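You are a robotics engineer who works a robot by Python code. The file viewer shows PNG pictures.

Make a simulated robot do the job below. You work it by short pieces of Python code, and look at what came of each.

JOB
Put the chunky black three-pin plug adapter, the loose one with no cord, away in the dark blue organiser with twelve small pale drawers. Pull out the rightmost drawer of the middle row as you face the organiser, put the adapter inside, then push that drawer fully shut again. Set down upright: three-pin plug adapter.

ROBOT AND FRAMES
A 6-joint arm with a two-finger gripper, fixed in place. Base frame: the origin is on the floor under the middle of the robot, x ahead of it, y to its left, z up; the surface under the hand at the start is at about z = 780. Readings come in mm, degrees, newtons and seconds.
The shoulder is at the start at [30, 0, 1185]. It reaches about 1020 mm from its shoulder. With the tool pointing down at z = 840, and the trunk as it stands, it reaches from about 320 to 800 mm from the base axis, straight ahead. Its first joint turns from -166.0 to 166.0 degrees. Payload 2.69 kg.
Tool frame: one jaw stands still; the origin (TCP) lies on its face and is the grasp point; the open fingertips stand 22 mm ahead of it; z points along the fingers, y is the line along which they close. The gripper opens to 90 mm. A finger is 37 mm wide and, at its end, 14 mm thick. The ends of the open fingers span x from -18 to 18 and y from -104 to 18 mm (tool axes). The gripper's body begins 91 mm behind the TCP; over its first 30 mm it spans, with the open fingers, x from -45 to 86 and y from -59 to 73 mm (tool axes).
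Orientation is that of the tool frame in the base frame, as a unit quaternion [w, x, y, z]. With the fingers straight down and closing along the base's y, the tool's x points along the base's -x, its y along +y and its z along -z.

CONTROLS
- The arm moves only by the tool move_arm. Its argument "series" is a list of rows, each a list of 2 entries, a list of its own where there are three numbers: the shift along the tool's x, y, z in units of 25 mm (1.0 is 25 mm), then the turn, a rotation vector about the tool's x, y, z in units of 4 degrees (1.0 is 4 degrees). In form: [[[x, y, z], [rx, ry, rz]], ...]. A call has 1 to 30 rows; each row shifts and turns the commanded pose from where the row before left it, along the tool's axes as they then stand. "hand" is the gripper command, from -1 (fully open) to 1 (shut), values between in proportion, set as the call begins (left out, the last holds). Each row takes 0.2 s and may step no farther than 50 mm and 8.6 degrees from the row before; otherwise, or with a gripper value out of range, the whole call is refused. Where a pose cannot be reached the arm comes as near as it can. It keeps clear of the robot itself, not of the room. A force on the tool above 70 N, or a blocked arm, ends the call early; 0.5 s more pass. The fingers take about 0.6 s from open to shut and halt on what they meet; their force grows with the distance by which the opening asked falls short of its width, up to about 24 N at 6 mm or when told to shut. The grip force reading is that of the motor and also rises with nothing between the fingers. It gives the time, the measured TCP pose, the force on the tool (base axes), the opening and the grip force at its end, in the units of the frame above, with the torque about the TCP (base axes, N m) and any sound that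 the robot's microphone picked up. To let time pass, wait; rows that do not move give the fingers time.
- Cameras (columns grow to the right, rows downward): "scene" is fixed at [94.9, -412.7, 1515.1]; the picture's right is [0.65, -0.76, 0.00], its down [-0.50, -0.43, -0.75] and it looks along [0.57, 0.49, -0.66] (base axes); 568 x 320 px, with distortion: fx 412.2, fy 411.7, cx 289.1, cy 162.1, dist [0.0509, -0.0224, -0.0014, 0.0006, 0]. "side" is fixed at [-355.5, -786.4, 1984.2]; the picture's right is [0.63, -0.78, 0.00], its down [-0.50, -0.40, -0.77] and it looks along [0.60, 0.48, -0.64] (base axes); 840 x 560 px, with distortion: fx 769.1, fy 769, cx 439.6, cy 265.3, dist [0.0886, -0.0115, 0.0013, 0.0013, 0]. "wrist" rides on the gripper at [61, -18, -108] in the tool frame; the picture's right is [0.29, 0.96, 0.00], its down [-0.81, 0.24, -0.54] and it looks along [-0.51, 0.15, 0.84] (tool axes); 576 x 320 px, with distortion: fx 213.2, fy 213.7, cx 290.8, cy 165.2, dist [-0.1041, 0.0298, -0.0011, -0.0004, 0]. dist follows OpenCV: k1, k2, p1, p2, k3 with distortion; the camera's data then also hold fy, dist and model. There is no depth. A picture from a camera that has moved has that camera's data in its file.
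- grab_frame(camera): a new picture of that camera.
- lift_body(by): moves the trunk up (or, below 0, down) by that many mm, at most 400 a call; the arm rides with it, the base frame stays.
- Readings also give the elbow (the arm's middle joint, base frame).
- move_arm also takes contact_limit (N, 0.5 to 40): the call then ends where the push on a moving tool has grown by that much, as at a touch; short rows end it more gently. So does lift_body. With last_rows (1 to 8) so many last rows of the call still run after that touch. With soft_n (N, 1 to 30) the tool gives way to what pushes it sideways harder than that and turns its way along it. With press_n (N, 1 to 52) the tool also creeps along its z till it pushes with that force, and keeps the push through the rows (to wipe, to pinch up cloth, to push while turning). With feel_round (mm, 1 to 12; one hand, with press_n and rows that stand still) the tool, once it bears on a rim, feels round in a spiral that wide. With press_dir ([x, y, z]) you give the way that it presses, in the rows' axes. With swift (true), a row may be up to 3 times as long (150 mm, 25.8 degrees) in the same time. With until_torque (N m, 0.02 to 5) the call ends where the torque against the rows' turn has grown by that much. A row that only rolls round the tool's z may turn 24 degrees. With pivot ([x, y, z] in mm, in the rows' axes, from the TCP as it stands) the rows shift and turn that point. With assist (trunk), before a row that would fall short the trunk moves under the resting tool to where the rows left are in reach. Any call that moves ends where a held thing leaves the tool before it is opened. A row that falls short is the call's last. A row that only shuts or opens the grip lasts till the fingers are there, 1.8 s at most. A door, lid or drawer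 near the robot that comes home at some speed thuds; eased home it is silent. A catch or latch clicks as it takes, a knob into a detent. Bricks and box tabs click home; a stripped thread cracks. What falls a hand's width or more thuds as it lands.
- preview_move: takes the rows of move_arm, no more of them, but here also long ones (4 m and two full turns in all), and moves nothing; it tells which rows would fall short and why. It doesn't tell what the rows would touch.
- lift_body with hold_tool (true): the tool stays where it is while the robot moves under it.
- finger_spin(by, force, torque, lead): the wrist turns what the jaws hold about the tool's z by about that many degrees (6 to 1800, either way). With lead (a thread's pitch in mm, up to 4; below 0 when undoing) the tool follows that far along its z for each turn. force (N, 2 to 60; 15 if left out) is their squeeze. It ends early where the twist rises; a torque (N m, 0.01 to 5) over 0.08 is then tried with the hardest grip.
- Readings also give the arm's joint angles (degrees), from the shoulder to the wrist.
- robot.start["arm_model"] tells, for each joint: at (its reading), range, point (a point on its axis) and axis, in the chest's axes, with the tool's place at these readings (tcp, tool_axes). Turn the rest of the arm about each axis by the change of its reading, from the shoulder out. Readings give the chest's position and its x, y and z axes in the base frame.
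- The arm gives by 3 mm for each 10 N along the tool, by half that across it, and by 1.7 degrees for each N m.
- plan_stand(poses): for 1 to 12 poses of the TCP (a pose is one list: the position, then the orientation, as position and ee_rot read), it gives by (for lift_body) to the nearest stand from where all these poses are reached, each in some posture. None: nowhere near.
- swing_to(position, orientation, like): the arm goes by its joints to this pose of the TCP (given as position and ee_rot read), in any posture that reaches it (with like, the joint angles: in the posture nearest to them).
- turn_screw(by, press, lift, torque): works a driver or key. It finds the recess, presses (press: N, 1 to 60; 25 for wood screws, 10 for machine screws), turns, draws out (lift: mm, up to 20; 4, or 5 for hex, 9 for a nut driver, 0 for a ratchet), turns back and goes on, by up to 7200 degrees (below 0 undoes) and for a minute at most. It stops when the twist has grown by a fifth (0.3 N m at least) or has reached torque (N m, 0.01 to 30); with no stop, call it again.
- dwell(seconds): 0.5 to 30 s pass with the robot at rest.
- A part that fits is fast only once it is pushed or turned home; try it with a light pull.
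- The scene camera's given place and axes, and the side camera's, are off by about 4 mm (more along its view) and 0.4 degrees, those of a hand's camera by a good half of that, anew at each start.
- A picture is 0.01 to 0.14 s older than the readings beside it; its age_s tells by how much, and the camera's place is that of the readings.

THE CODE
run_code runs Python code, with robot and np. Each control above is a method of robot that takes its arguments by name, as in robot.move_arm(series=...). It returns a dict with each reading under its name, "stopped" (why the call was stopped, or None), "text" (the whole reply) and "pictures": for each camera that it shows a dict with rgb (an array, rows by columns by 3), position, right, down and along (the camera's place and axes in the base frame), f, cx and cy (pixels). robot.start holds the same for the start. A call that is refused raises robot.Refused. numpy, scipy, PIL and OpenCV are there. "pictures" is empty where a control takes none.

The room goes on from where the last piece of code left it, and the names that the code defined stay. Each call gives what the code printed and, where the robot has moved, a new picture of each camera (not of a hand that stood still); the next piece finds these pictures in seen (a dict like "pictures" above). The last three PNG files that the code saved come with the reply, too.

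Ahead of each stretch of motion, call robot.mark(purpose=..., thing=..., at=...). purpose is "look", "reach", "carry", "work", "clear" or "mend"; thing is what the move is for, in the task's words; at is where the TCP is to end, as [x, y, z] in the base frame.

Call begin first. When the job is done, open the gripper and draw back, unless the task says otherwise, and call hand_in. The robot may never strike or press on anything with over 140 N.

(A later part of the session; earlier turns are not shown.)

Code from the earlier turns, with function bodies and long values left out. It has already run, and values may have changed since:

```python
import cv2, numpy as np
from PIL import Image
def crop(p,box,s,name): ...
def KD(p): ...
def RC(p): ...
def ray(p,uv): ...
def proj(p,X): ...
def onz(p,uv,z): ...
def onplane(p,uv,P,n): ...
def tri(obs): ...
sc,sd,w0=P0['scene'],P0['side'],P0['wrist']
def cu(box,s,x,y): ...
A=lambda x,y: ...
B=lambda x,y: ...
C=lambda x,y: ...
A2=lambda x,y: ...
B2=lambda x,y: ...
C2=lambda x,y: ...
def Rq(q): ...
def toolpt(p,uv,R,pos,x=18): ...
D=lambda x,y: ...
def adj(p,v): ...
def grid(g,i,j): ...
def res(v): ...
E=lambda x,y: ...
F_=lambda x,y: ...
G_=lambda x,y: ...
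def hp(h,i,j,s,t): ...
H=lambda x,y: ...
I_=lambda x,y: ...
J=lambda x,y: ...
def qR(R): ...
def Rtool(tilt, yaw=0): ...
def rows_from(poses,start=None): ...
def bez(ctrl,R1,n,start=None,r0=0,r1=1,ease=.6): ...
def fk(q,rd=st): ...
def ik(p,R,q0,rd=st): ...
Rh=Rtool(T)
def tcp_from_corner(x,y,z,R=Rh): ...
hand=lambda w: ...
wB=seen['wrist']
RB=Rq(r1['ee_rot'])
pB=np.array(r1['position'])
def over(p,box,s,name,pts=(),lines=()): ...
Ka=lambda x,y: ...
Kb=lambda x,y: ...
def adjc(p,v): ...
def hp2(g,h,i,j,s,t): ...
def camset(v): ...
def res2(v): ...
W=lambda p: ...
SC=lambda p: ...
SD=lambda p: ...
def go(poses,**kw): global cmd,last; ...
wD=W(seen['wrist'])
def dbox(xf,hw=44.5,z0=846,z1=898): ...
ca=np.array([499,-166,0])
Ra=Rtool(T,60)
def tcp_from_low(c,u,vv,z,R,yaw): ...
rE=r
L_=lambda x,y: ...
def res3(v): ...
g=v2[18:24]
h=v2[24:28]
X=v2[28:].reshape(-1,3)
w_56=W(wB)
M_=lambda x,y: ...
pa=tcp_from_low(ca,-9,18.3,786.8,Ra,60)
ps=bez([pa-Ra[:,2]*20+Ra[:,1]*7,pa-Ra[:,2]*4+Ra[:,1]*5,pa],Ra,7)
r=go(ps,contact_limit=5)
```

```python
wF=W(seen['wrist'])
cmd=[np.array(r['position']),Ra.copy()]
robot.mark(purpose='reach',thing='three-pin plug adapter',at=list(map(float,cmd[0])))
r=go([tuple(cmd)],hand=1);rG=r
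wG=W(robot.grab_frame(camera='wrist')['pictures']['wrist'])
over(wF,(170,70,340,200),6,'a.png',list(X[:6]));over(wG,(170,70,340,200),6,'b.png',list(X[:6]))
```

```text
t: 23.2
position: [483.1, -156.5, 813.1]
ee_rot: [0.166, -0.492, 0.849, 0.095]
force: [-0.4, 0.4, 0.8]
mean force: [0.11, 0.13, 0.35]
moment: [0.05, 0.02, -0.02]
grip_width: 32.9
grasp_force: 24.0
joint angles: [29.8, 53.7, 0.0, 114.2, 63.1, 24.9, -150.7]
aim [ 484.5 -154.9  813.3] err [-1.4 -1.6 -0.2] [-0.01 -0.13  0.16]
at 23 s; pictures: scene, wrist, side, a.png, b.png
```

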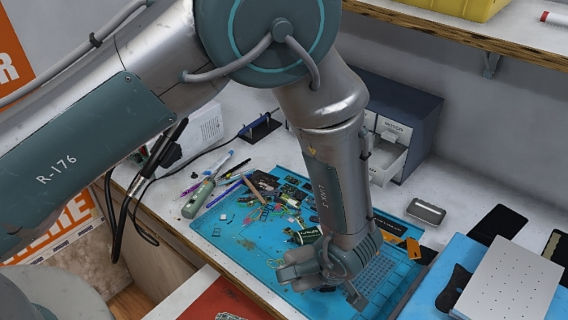

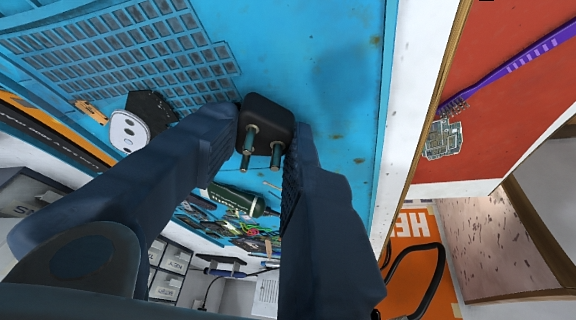

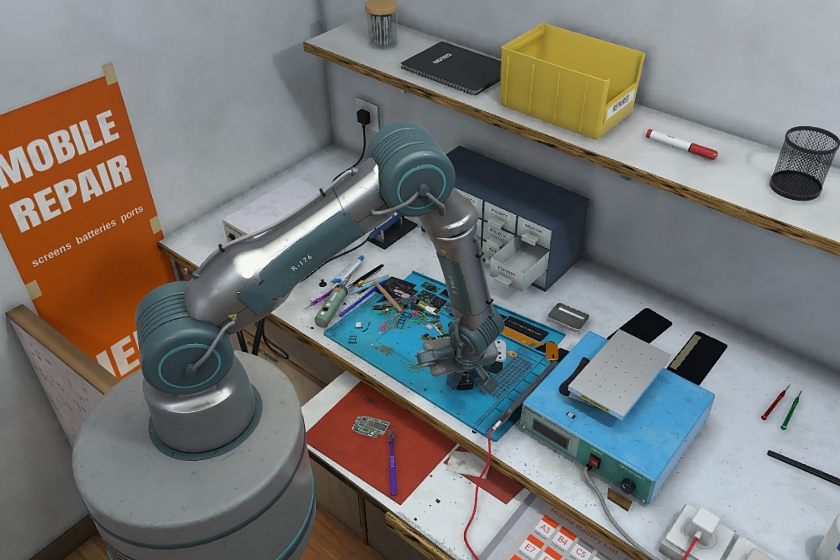

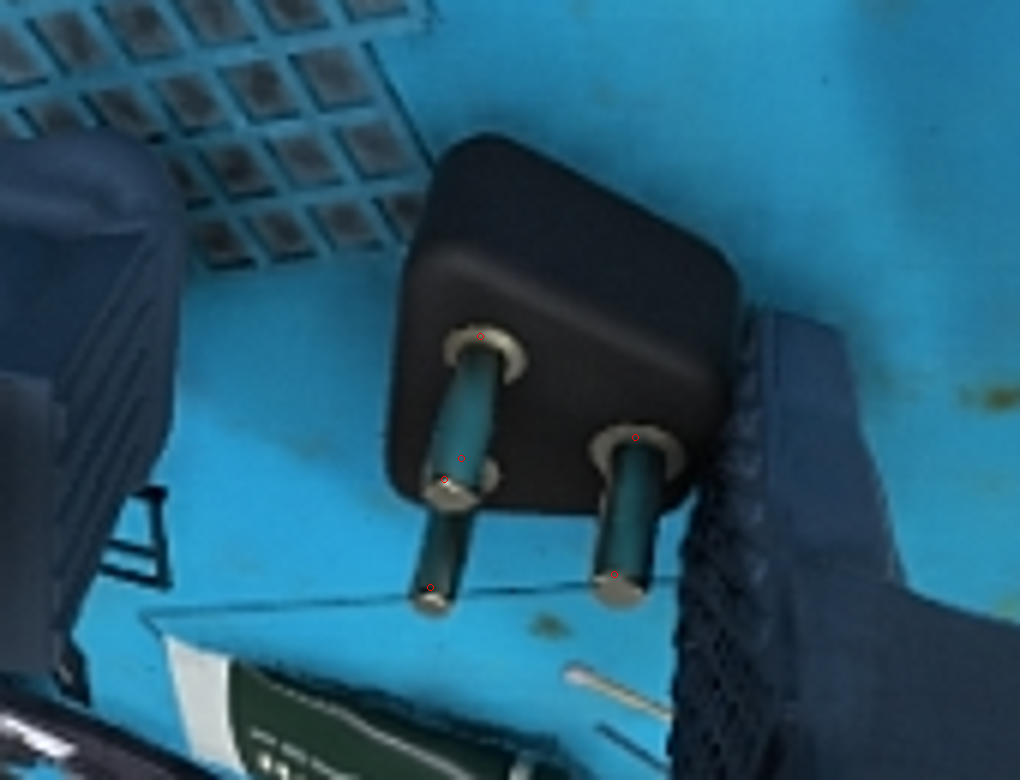

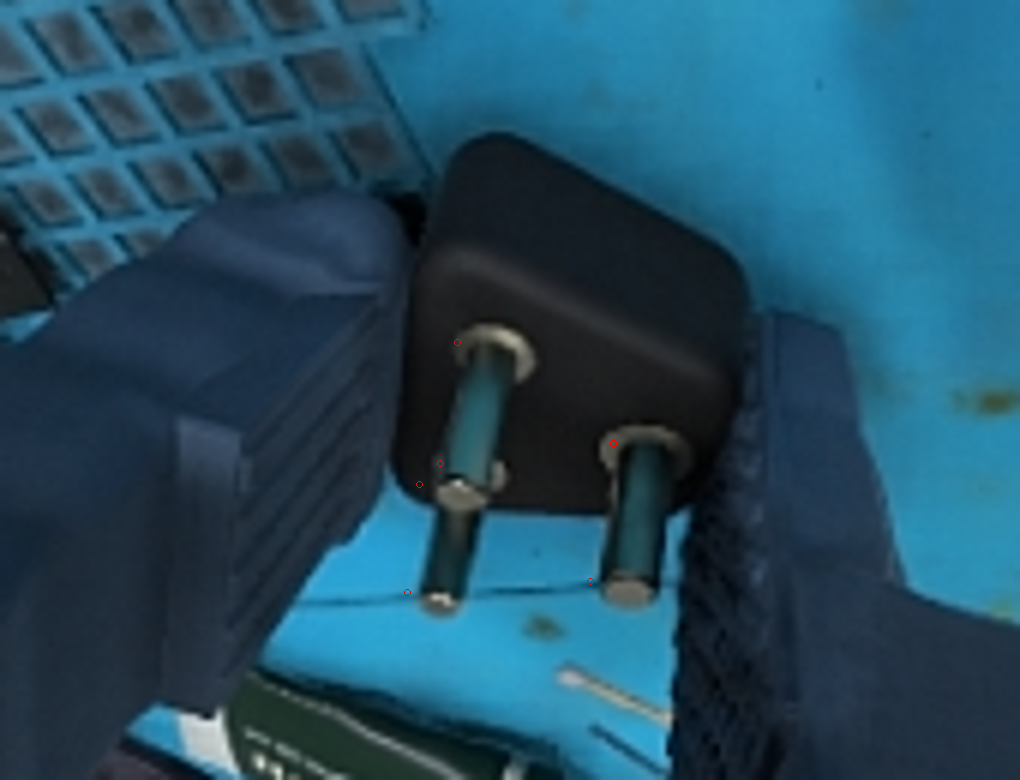

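```python
cmd=[np.array([483.8,-155.7,813.4]),Ra.copy()]
pp=np.array([788,-71,944.])
ps=bez([[483,-156,930],[620,-100,985],[750,-71,970],pp],Rh,17,r0=.08,r1=.85)
q=np.array(rG['joint angles'])
for p,R in ps: q=ik(p,R,q,rG);print(p,q)
robot.mark(purpose='carry',thing='three-pin plug adapter',at=list(map(float,pp)))
r=go(ps);rH=r
```

```text
[ 484.24 -155.52  825.03] [  29.33   52.26   -0.    114.47   60.91   25.25 -147.68]
[ 486.62 -154.56  840.78] [  29.09   50.21   -0.    114.97   58.29   25.99 -144.5 ]
[ 492.4  -152.29  859.48] [  28.47   47.64   -0.    115.95   58.05   25.97 -140.24]
[ 502.77 -148.31  879.48] [  27.34   44.99   -0.    116.62   58.15   25.58 -134.35]
[ 518.1  -142.6   899.01] [  25.66   42.66   -0.    116.53   57.63   24.95 -126.77]
[ 537.94 -135.46  916.66] [  23.52   40.89   -0.    115.6    56.28   24.03 -117.58]
[ 561.35 -127.36  931.66] [  21.09   39.84   -0.    113.82   53.81   22.82 -106.82]
[ 587.26 -118.77  943.7 ] [ 18.52  39.54  -0.   111.25  49.81  21.48 -94.4 ]
[ 614.65 -110.12  952.75] [ 15.95  39.96  -0.   107.99  43.93  20.24 -80.27]
[ 642.62 -101.78  958.93] [ 13.52  41.04  -0.   104.11  36.14  19.41 -64.61]
[670.32 -94.02 962.44] [ 11.31  42.68  -0.    99.73  27.06  19.26 -48.2 ]
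[696.94 -87.12 963.5 ] [  9.36  44.77  -0.    94.98  17.91  19.93 -32.39]
[721.74 -81.28 962.39] [  7.72  47.18  -0.    90.05   9.87  21.32 -18.45]
[743.98 -76.66 959.43] [  6.72  49.79  -0.    85.05   6.03  23.38 -11.82]
[762.92 -73.4  954.99] [  6.24  52.36  -0.    80.39   5.15  25.43 -10.49]
[777.82 -71.54 949.58] [ 5.94 54.66 -0.   76.48  4.62 27.02 -9.68]
[788. -71. 944.] [ 5.81 56.46 -0.   73.63  4.36 28.05 -9.28]
t: 27.3
position: [788.6, -70.5, 943.9]
ee_rot: [0.193, 0.0, 0.981, 0.0]
force: [-0.4, -0.3, -0.4]
moment: [0.03, 0.01, 0.02]
grip_width: 32.9
grasp_force: 24.0
joint angles: [6.0, 55.4, 0.0, 75.4, 5.0, 26.9, -10.0]
aim [788. -71. 944.] err [ 0.6  0.5 -0.1] [ 0.   -0.26  0.  ]
at 27 s; pictures: scene, wrist, side
```

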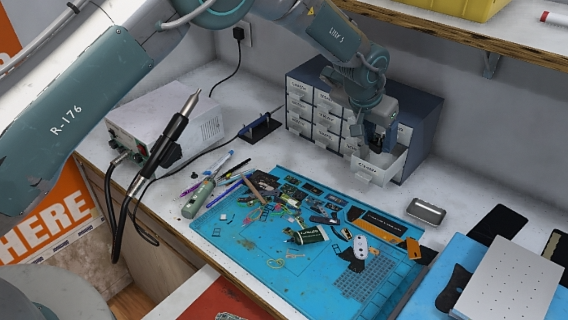

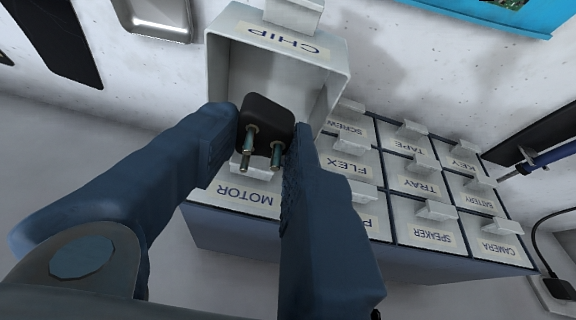

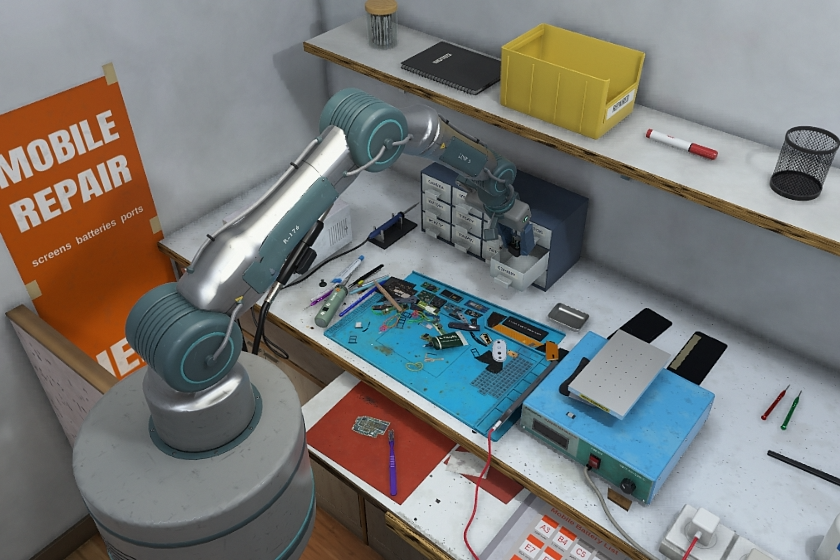

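```python
wH=W(seen['wrist'])
over(wH,(180,0,380,220),5,'a.png',[hp2(g,h,3.5,.5,s,t) for s in(-1,1) for t in (0,1)],dbox(752,z0=847.3,z1=899.3))
for uv in [(207,33),(349,76),(209,95),(320,132)]: print(onz(wH,uv,899))
over(SC(seen['scene']),(335,95,425,200),10,'b.png',[],dbox(752,z0=847.3,z1=899.3))
```

```text
[ 753.94 -132.91  899.  ]
[752.42 -45.89 899.  ]
[ 798.66 -132.6   899.  ]
[804.14 -44.48 899.  ]
at 27 s; pictures: a.png, b.png
```

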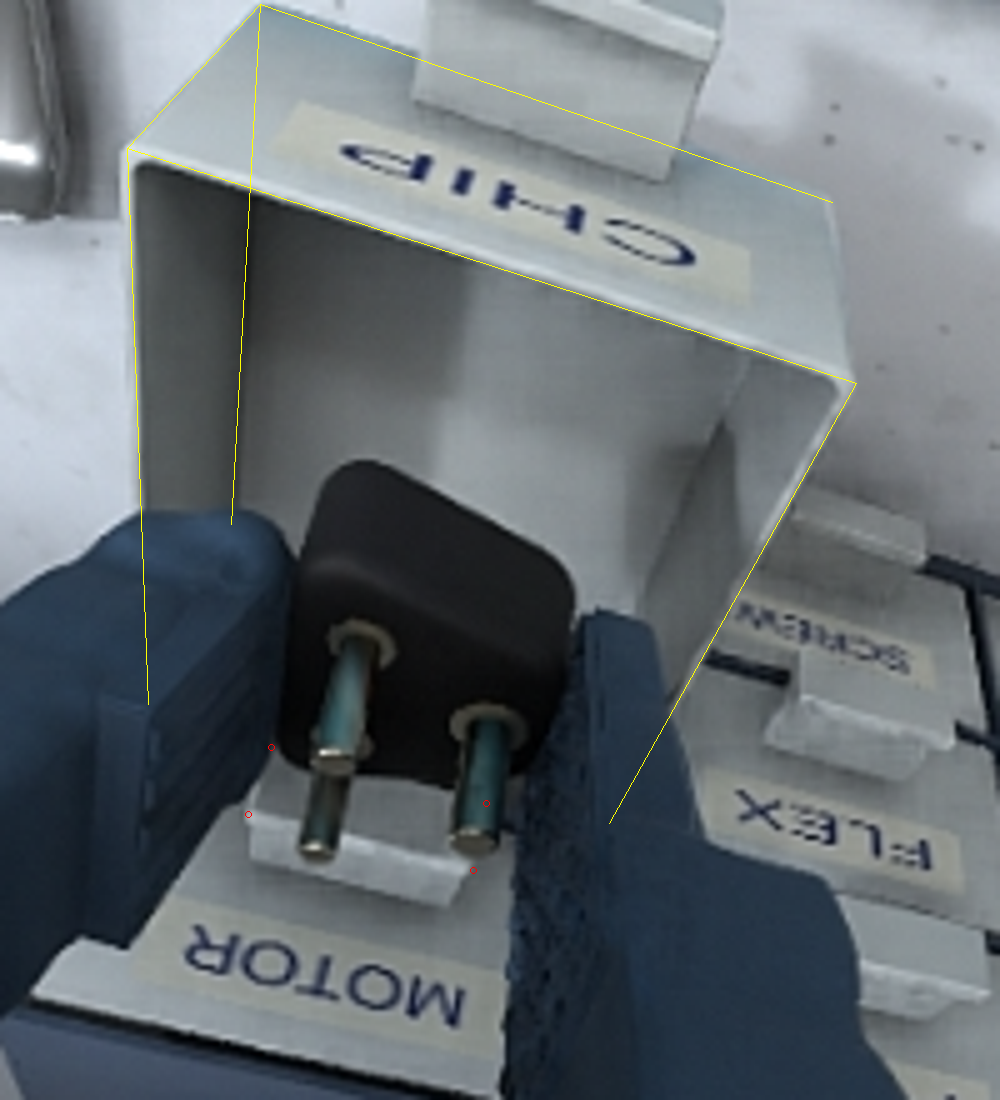

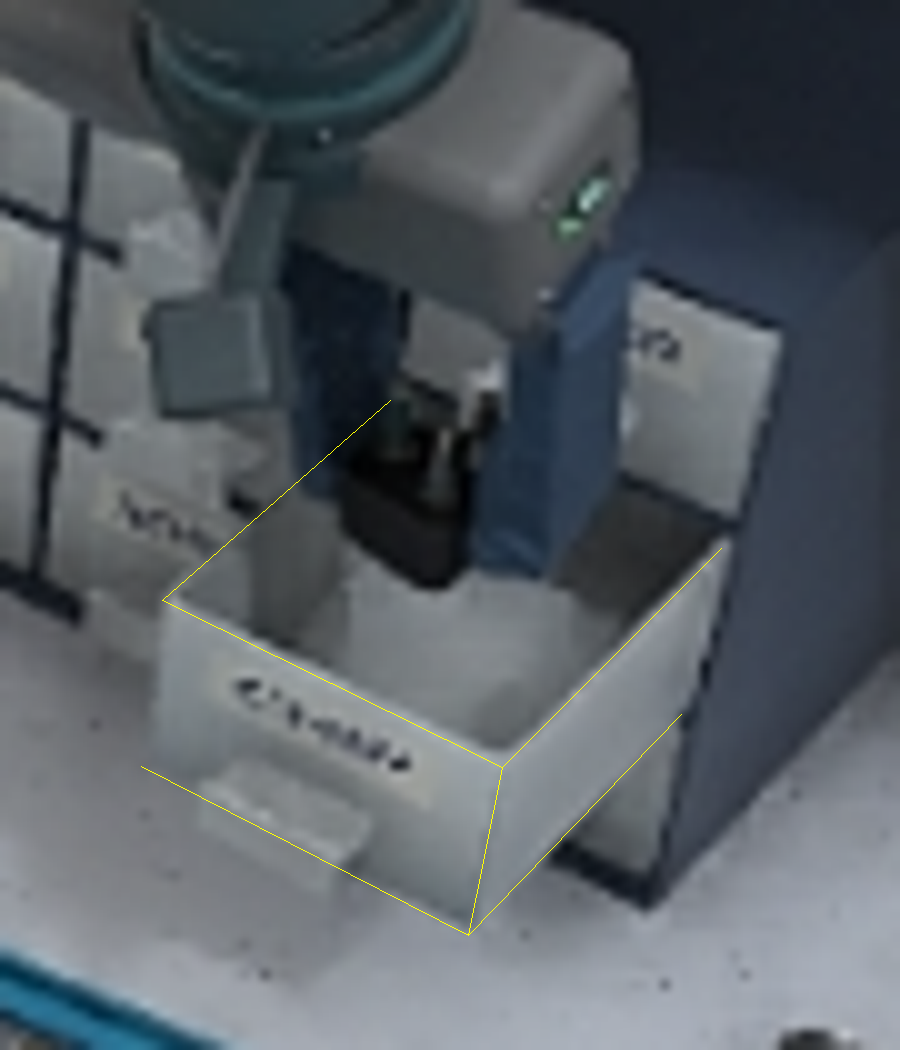

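```python
robot.mark(purpose='carry',thing='three-pin plug adapter',at=[794,-70,878])
ps=[(np.array(p,float),Rh) for p in [(790,-70.3,925),(792.5,-70,905),(794,-70,886),(794,-70,882),(794,-70,880),(794,-70,878),(794,-70,876),(794,-70,874)]]
r=go(ps,contact_limit=3)
```

```text
t: 31.0
position: [794.4, -69.0, 880.0]
ee_rot: [0.193, 0.0, 0.981, 0.0]
force: [0.9, 0.4, 2.7]
moment: [0.04, -0.02, -0.01]
grip_width: 32.9
grasp_force: 23.8
joint angles: [5.8, 62.3, 0.0, 72.1, 5.5, 23.2, -10.5]
stopped in row 8: the force on the tool changed by as much as was asked; the commanded pose now lies on the row's line, as far along as the tool got
aim [794. -70. 874.] err [0.4 1.  6. ] [ 0.   -0.26  0.  ]
at 31 s; pictures: scene, wrist, side
```

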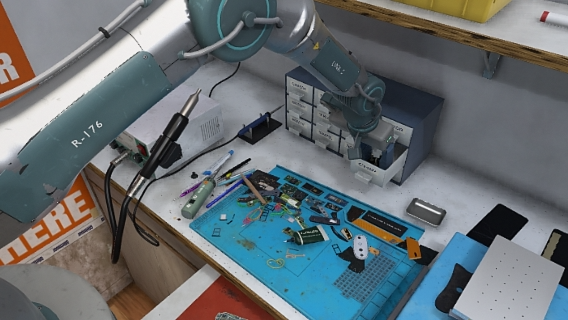

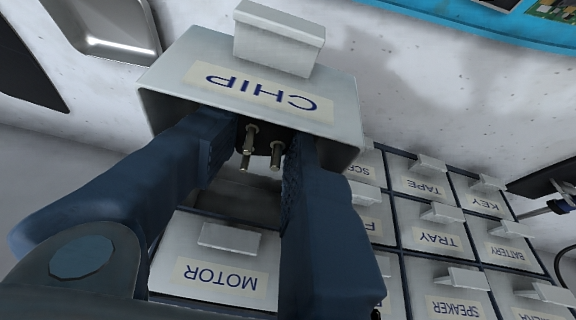

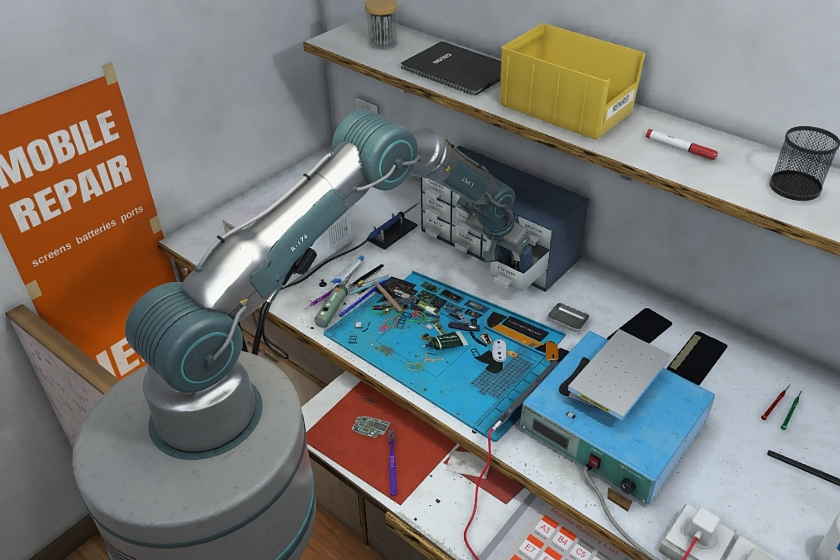

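```python
up=np.array([778,-67.5,945.])
robot.mark(purpose='clear',thing='three-pin plug adapter',at=list(map(float,up)))
r=go([tuple(cmd)],hand=hand(41))
if not r['stopped'] and r['grip_width']>38:
    s1=(cmd[0]+[0,1.6,2],Rh)
    r=go([s1]+bez([[792,-67.4,925],up],Rh,5,start=list(s1)))
```

```text
t: 32.0
position: [793.6, -69.8, 878.8]
ee_rot: [0.193, 0.0, 0.981, 0.0]
force: [0.6, 0.4, -0.4]
mean force: [0.18, 0.24, 0.65]
moment: [-0.02, 0.02, -0.03]
grip_width: 40.7
grasp_force: 0.1
joint angles: [5.9, 62.3, 0.0, 72.2, 5.5, 23.2, -10.5]
aim [794.4 -69.  880. ] err [-0.8 -0.8 -1.2] [ 0.   -0.26  0.  ]
t: 33.6
position: [776.7, -67.2, 943.8]
ee_rot: [0.193, 0.0, 0.981, 0.0]
force: [0.1, -0.1, -0.7]
moment: [-0.02, 0.02, -0.01]
grip_width: 40.7
grasp_force: 0.0
joint angles: [5.8, 54.1, 0.0, 78.2, 5.0, 25.4, -10.0]
aim [778.  -67.5 945. ] err [-1.3  0.3 -1.2] [ 0.   -0.26  0.  ]
at 34 s; pictures: scene, wrist, side
```

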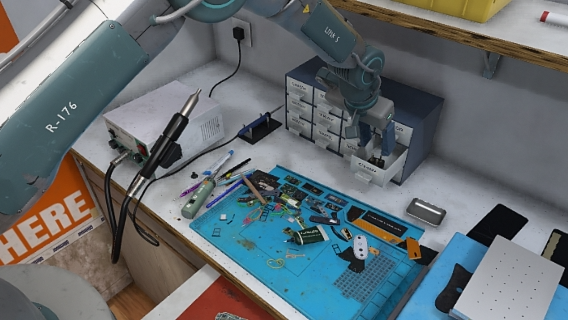

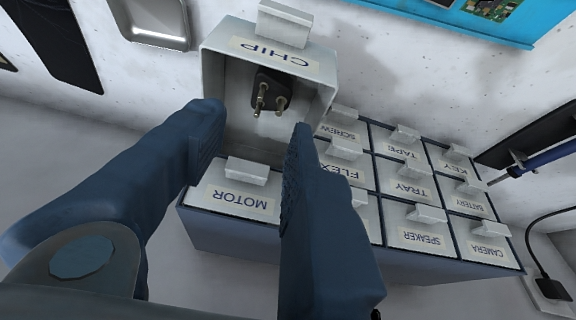

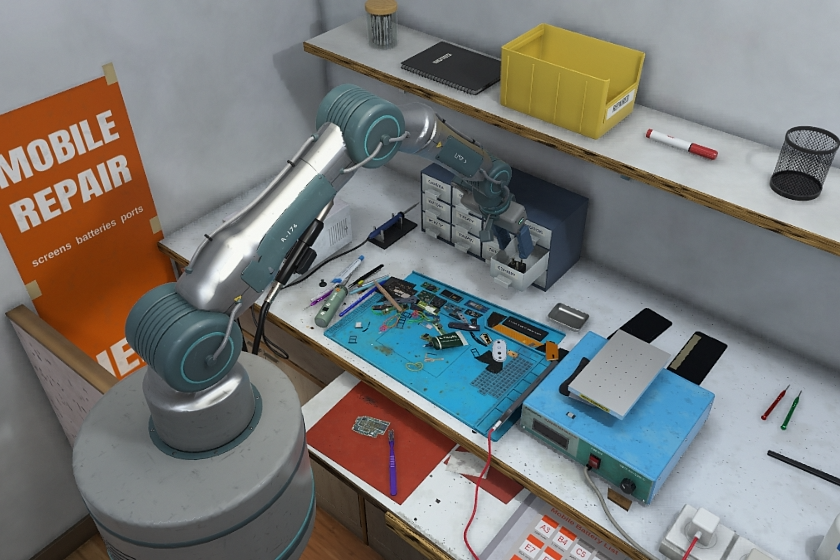

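```python
wI=W(seen['wrist']);crop(wI,(190,0,350,170),6,'a.png')
pq=np.array([697,-81,871.])
ctrl=[[715,-75,952],[688,-81,915],pq]
ps=bez(ctrl,Rh,8)
def clear(p,pt):
    t=Rh.T@(np.array([pt[0],p[1],pt[1]])-p);return np.hypot(max(abs(t[0])-18.5,0),max(t[2]-22,0))
cl=[min(clear(p,pt) for p,_ in bez(ctrl,Rh,60)) for pt in [(752,900),(731,872)]];print(cl)
assert min(cl)>8
robot.mark(purpose='reach',thing='rightmost drawer of the middle row',at=list(map(float,pq)))
r=go(ps,hand=hand(13))
if not r['stopped']:
    robot.mark(purpose='work',thing='rightmost drawer of the middle row',at=[810,-81,871])
    r=go([(np.array([x,-81,871.]),Rh) for x in (715,735,755,775,795,803,806,808,810,812,814,816)],contact_limit=7)
```

```text
[np.float64(18.516350410684364), np.float64(10.281669218533185)]
t: 35.8
position: [696.4, -80.8, 871.0]
ee_rot: [0.193, -0.001, 0.981, 0.0]
force: [0.0, 0.0, -0.5]
moment: [-0.02, 0.0, -0.04]
grip_width: 12.6
grasp_force: 0.0
joint angles: [8.0, 53.5, 0.0, 95.1, 18.0, 9.6, -25.2]
aim [697. -81. 871.] err [-0.6  0.2  0. ] [-0.02 -0.26  0.11]
t: 41.6
position: [808.4, -81.3, 871.4]
ee_rot: [0.193, 0.0, 0.981, -0.001]
force: [-2.5, 0.4, 1.0]
moment: [-0.02, -0.01, -0.01]
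grip_width: 12.6
grasp_force: 0.1
joint angles: [6.7, 65.3, 0.0, 66.9, 5.7, 25.6, -11.4]
heard: thud
stopped in row 12: the force on the tool changed by as much as was asked; the commanded pose now lies on the row's line, as far along as the tool got
aim [816. -81. 871.] err [-7.6 -0.3  0.4] [-0.11 -0.26 -0.02]
at 42 s; pictures: scene, wrist, side, a.png
```

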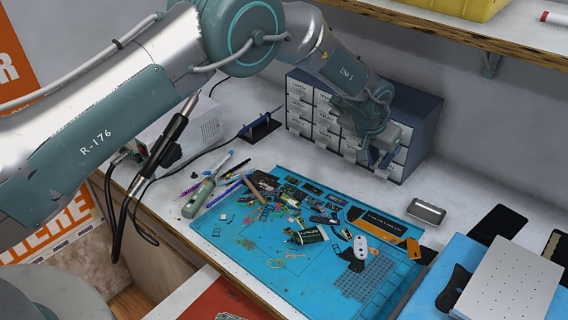

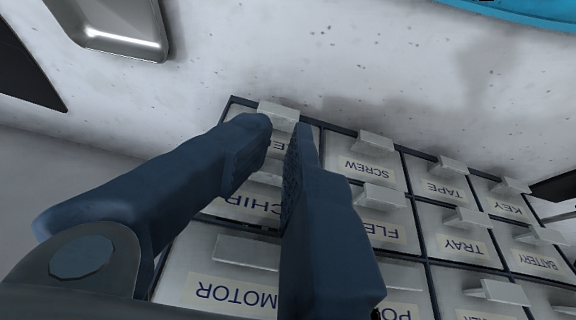

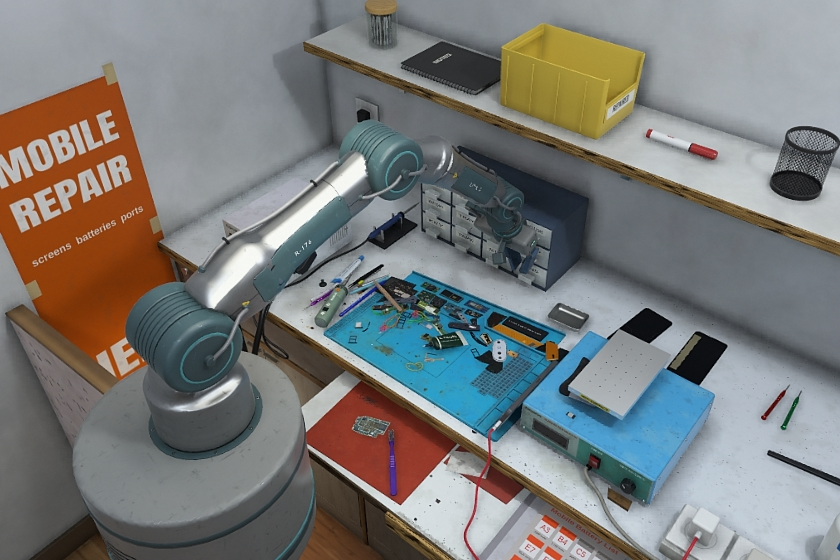

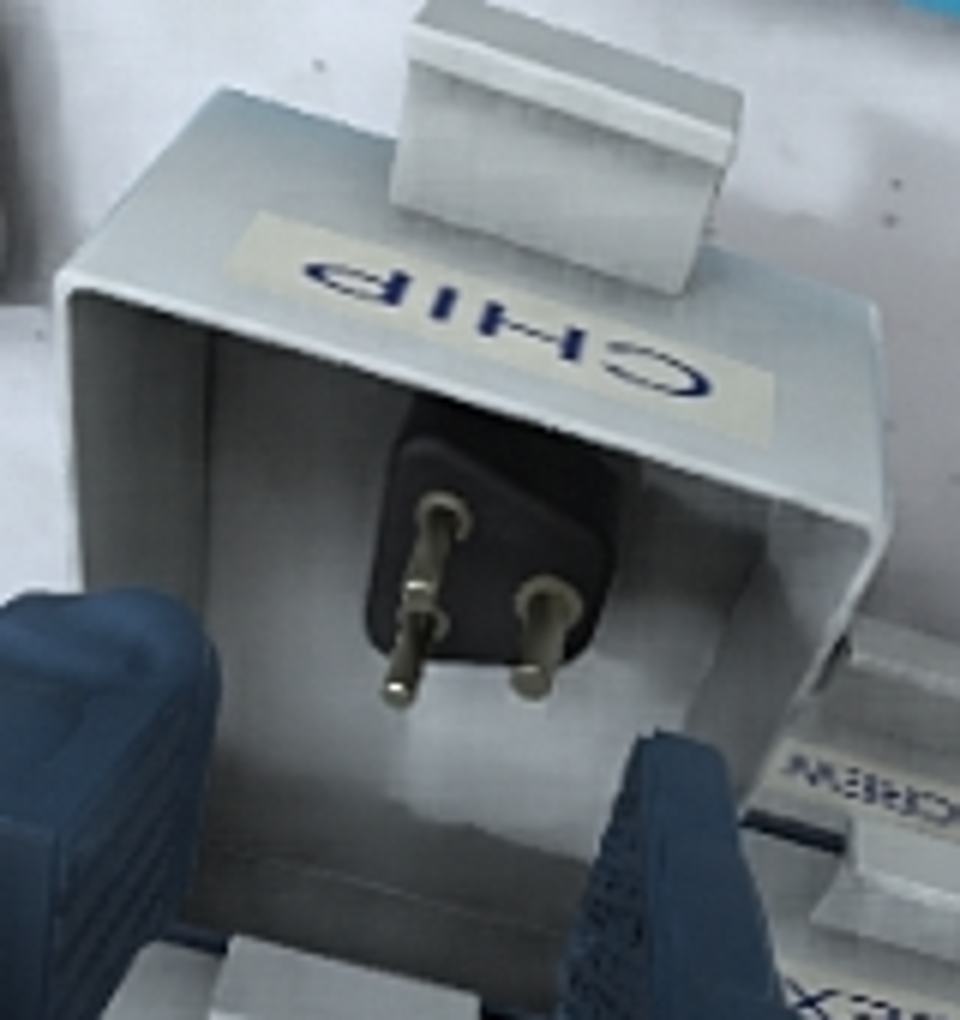

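```python
wJ=W(seen['wrist'])
pts=[grid(g,i,j) for i in range(5) for j in range(4)]+[hp2(g,h,i+.5,j+.5,s,t) for i in range(4) for j in range(3) for s in(-1,1) for t in (0,1)]
over(wJ,(150,85,430,320),4.5,'a.png',pts)
over(SD(seen['side']),(480,205,570,305),10,'b.png',pts)
d=np.abs(seen['side']['rgb'].astype(int)-sd['rgb'].astype(int)).max(2)
Image.fromarray(np.clip(d*4,0,255).astype(np.uint8)).resize((1260,840)).save('c.png')
```

```text
at 42 s; pictures: a.png, b.png, c.png
```

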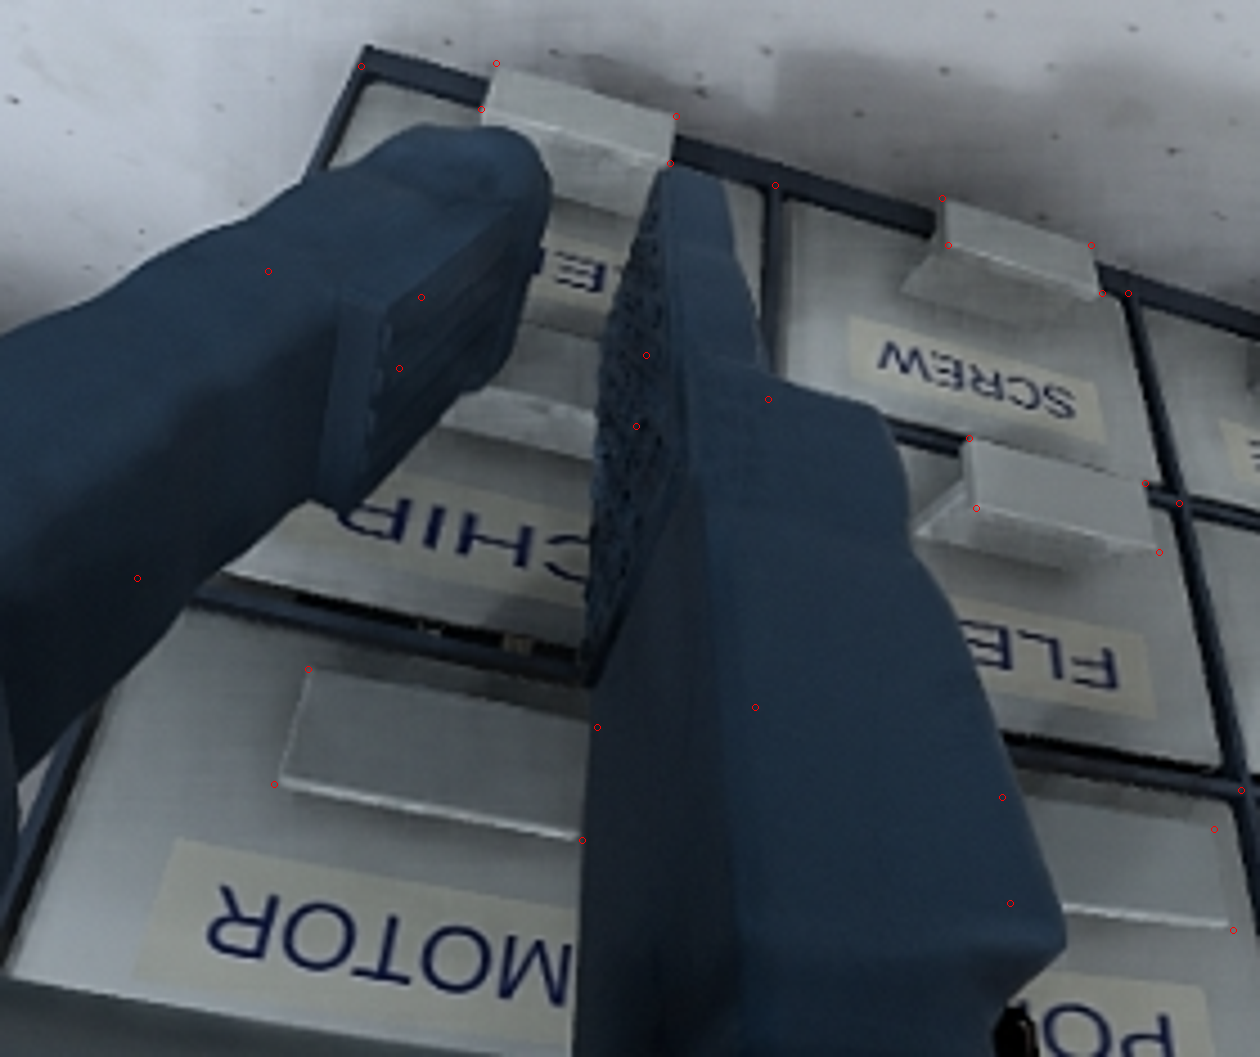

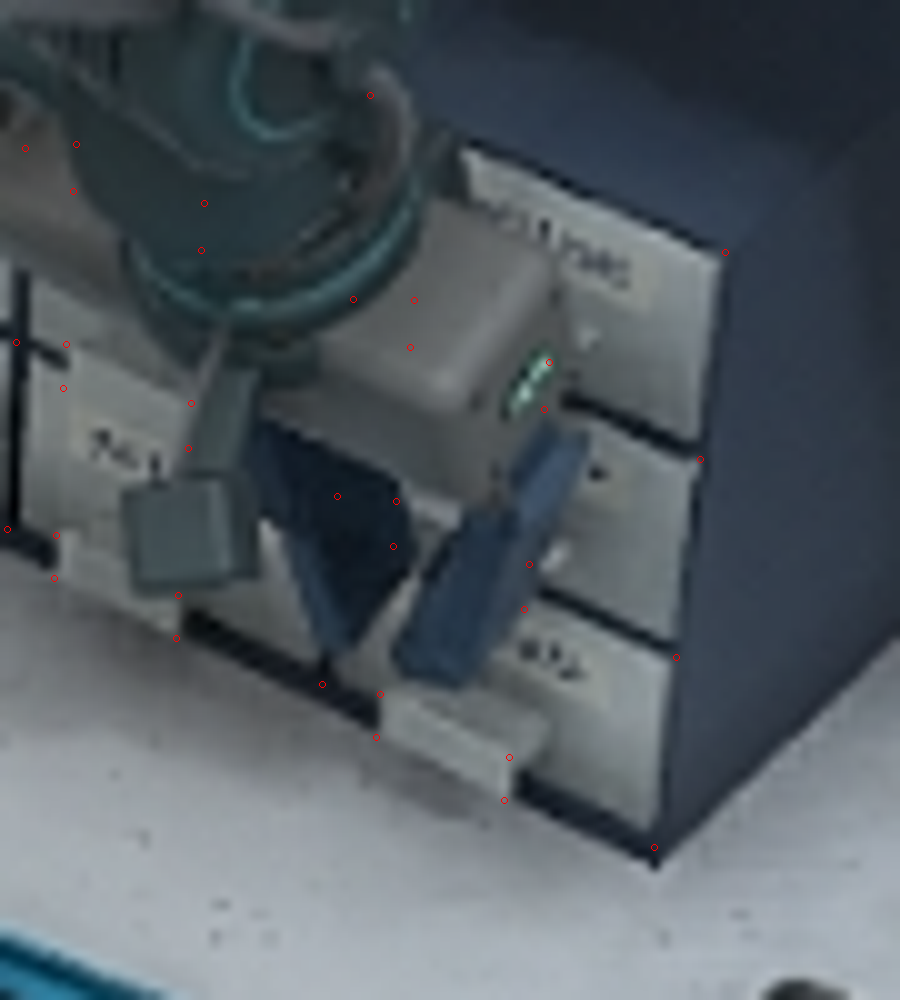

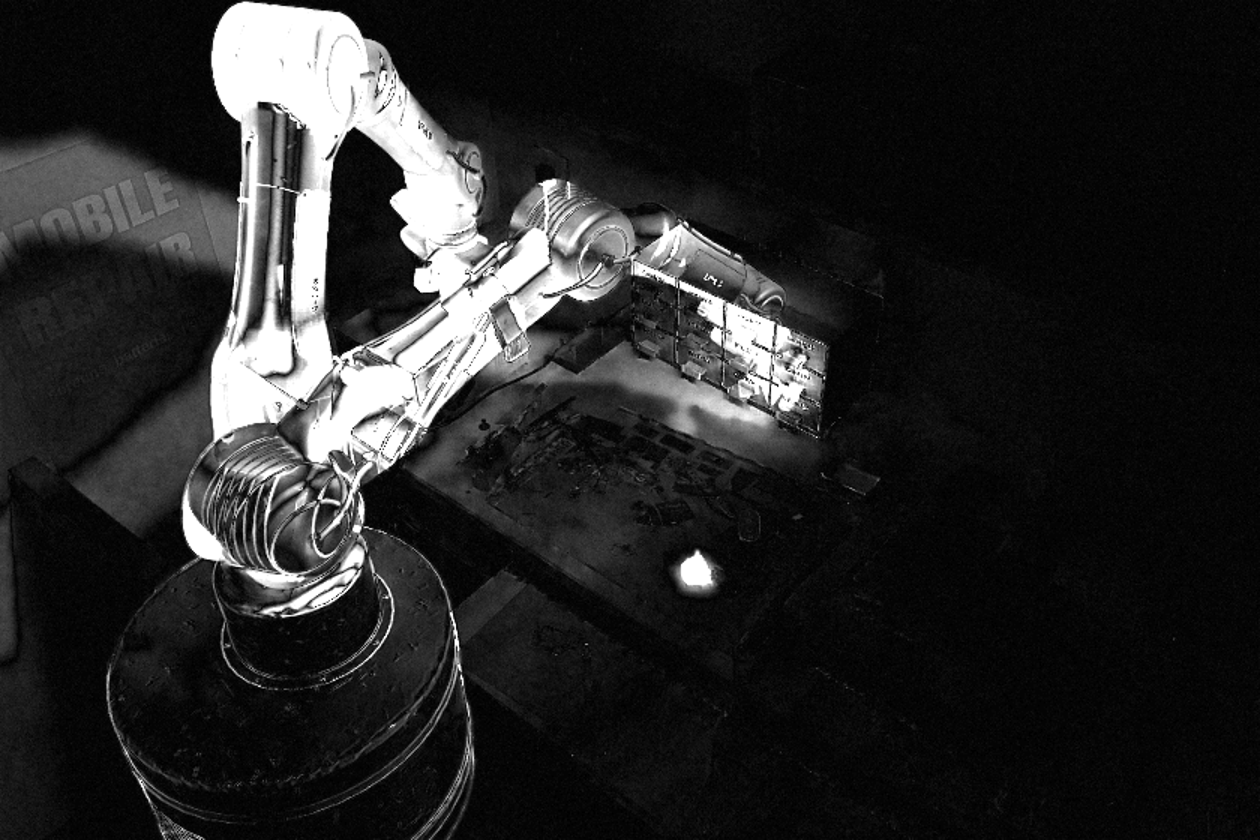

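```python
pe=np.array([680,-75,990.])
robot.mark(purpose='clear',thing='rightmost drawer of the middle row',at=list(map(float,pe)))
r=go([(cmd[0]+[-14,0,2],Rh)])
r=go(bez([[735,-80,890],pe],Rtool(12),7),hand=-1)
fs=robot.grab_frame(camera='side')['pictures']['side'];fw=robot.grab_frame(camera='wrist')['pictures']['wrist']
a=Image.fromarray(np.hstack([sd['rgb'][205:305,490:570],fs['rgb'][205:305,490:570]])).resize((1440,900),Image.BICUBIC);a.save('a.png')
over(W(fw),(170,130,330,290),6,'b.png',pts)
```

```text
t: 42.3
position: [795.4, -79.3, 874.4]
ee_rot: [0.194, 0.0, 0.981, 0.0]
force: [0.7, -0.1, 0.1]
moment: [-0.01, 0.01, -0.01]
grip_width: 12.6
grasp_force: 0.0
joint angles: [6.8, 63.3, 0.0, 71.2, 6.4, 23.3, -12.1]
aim [794.4 -81.3 873.4] err [1. 2. 1.] [ 0.   -0.37  0.  ]
t: 44.3
position: [680.8, -74.1, 988.5]
ee_rot: [0.108, -0.003, 0.994, 0.001]
force: [-0.1, 0.3, -0.2]
moment: [-0.03, 0.02, -0.01]
grip_width: 89.6
grasp_force: 0.0
joint angles: [7.1, 42.6, 0.0, 91.6, 2.9, 33.5, -9.7]
aim [680. -75. 990.] err [ 0.8  0.9 -1.5] [ 0.08 -0.4   0.35]
at 44 s; pictures: scene, wrist, side, a.png, b.png
```

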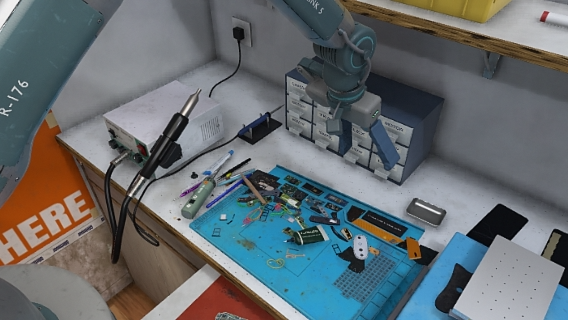

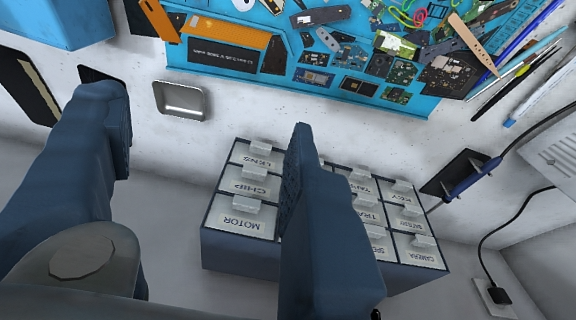

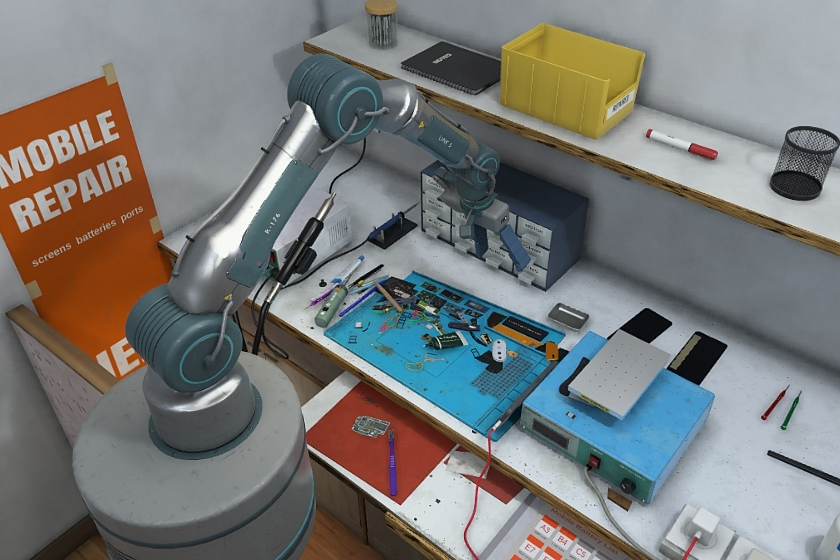

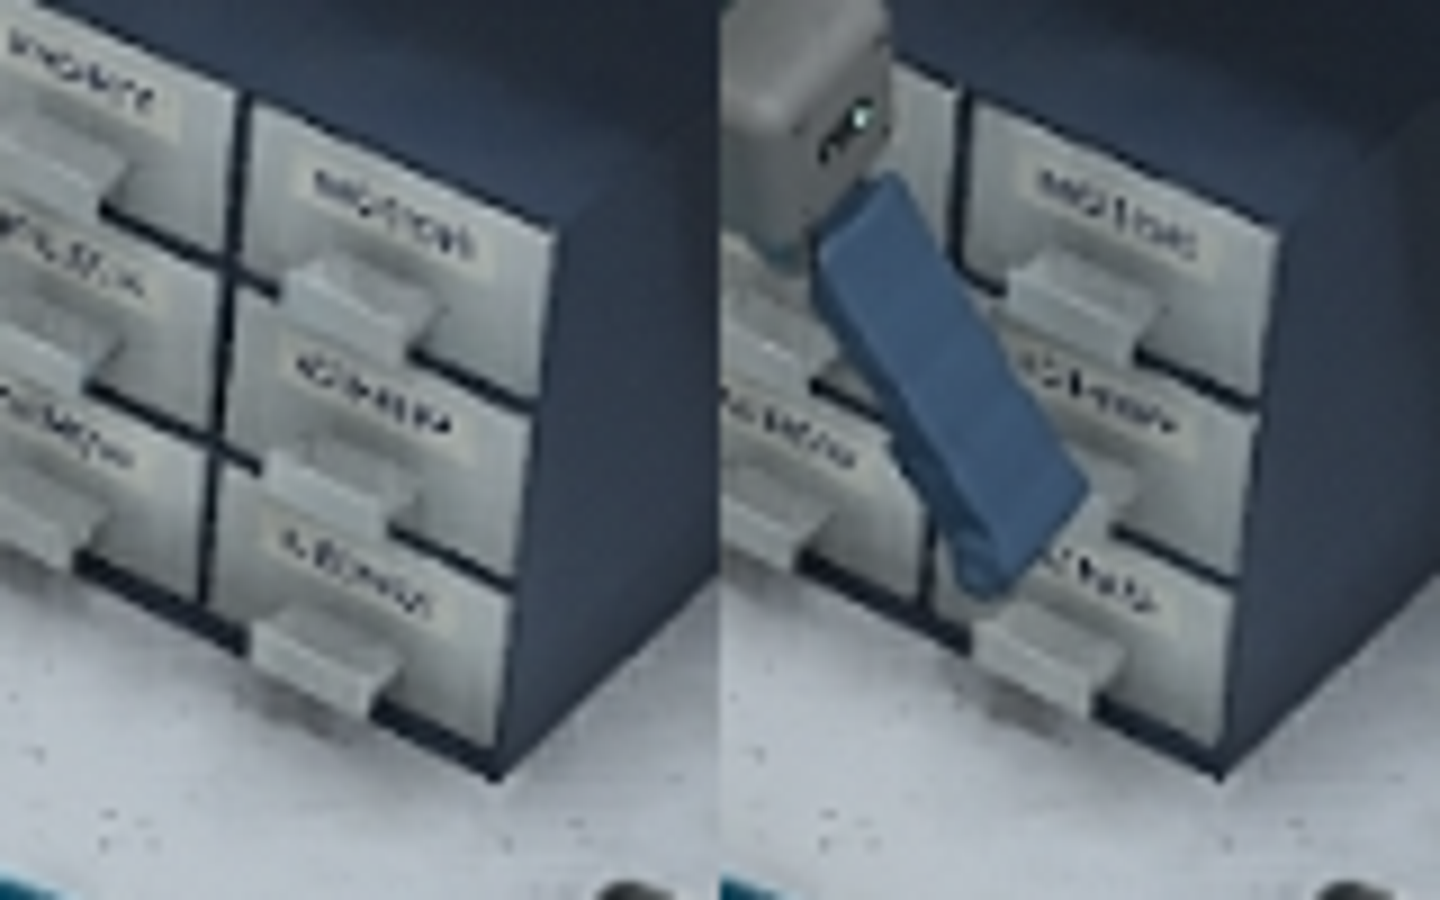

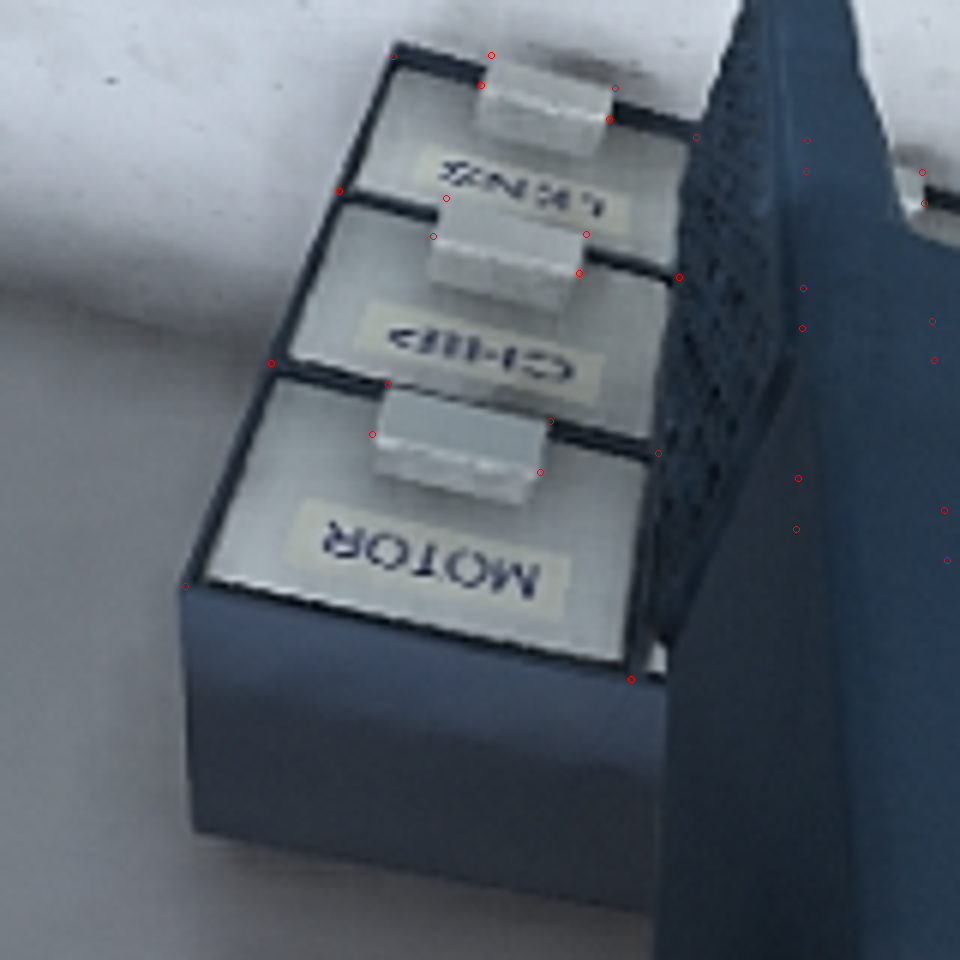

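Request:
hand_in()

```text
Handed in.
```

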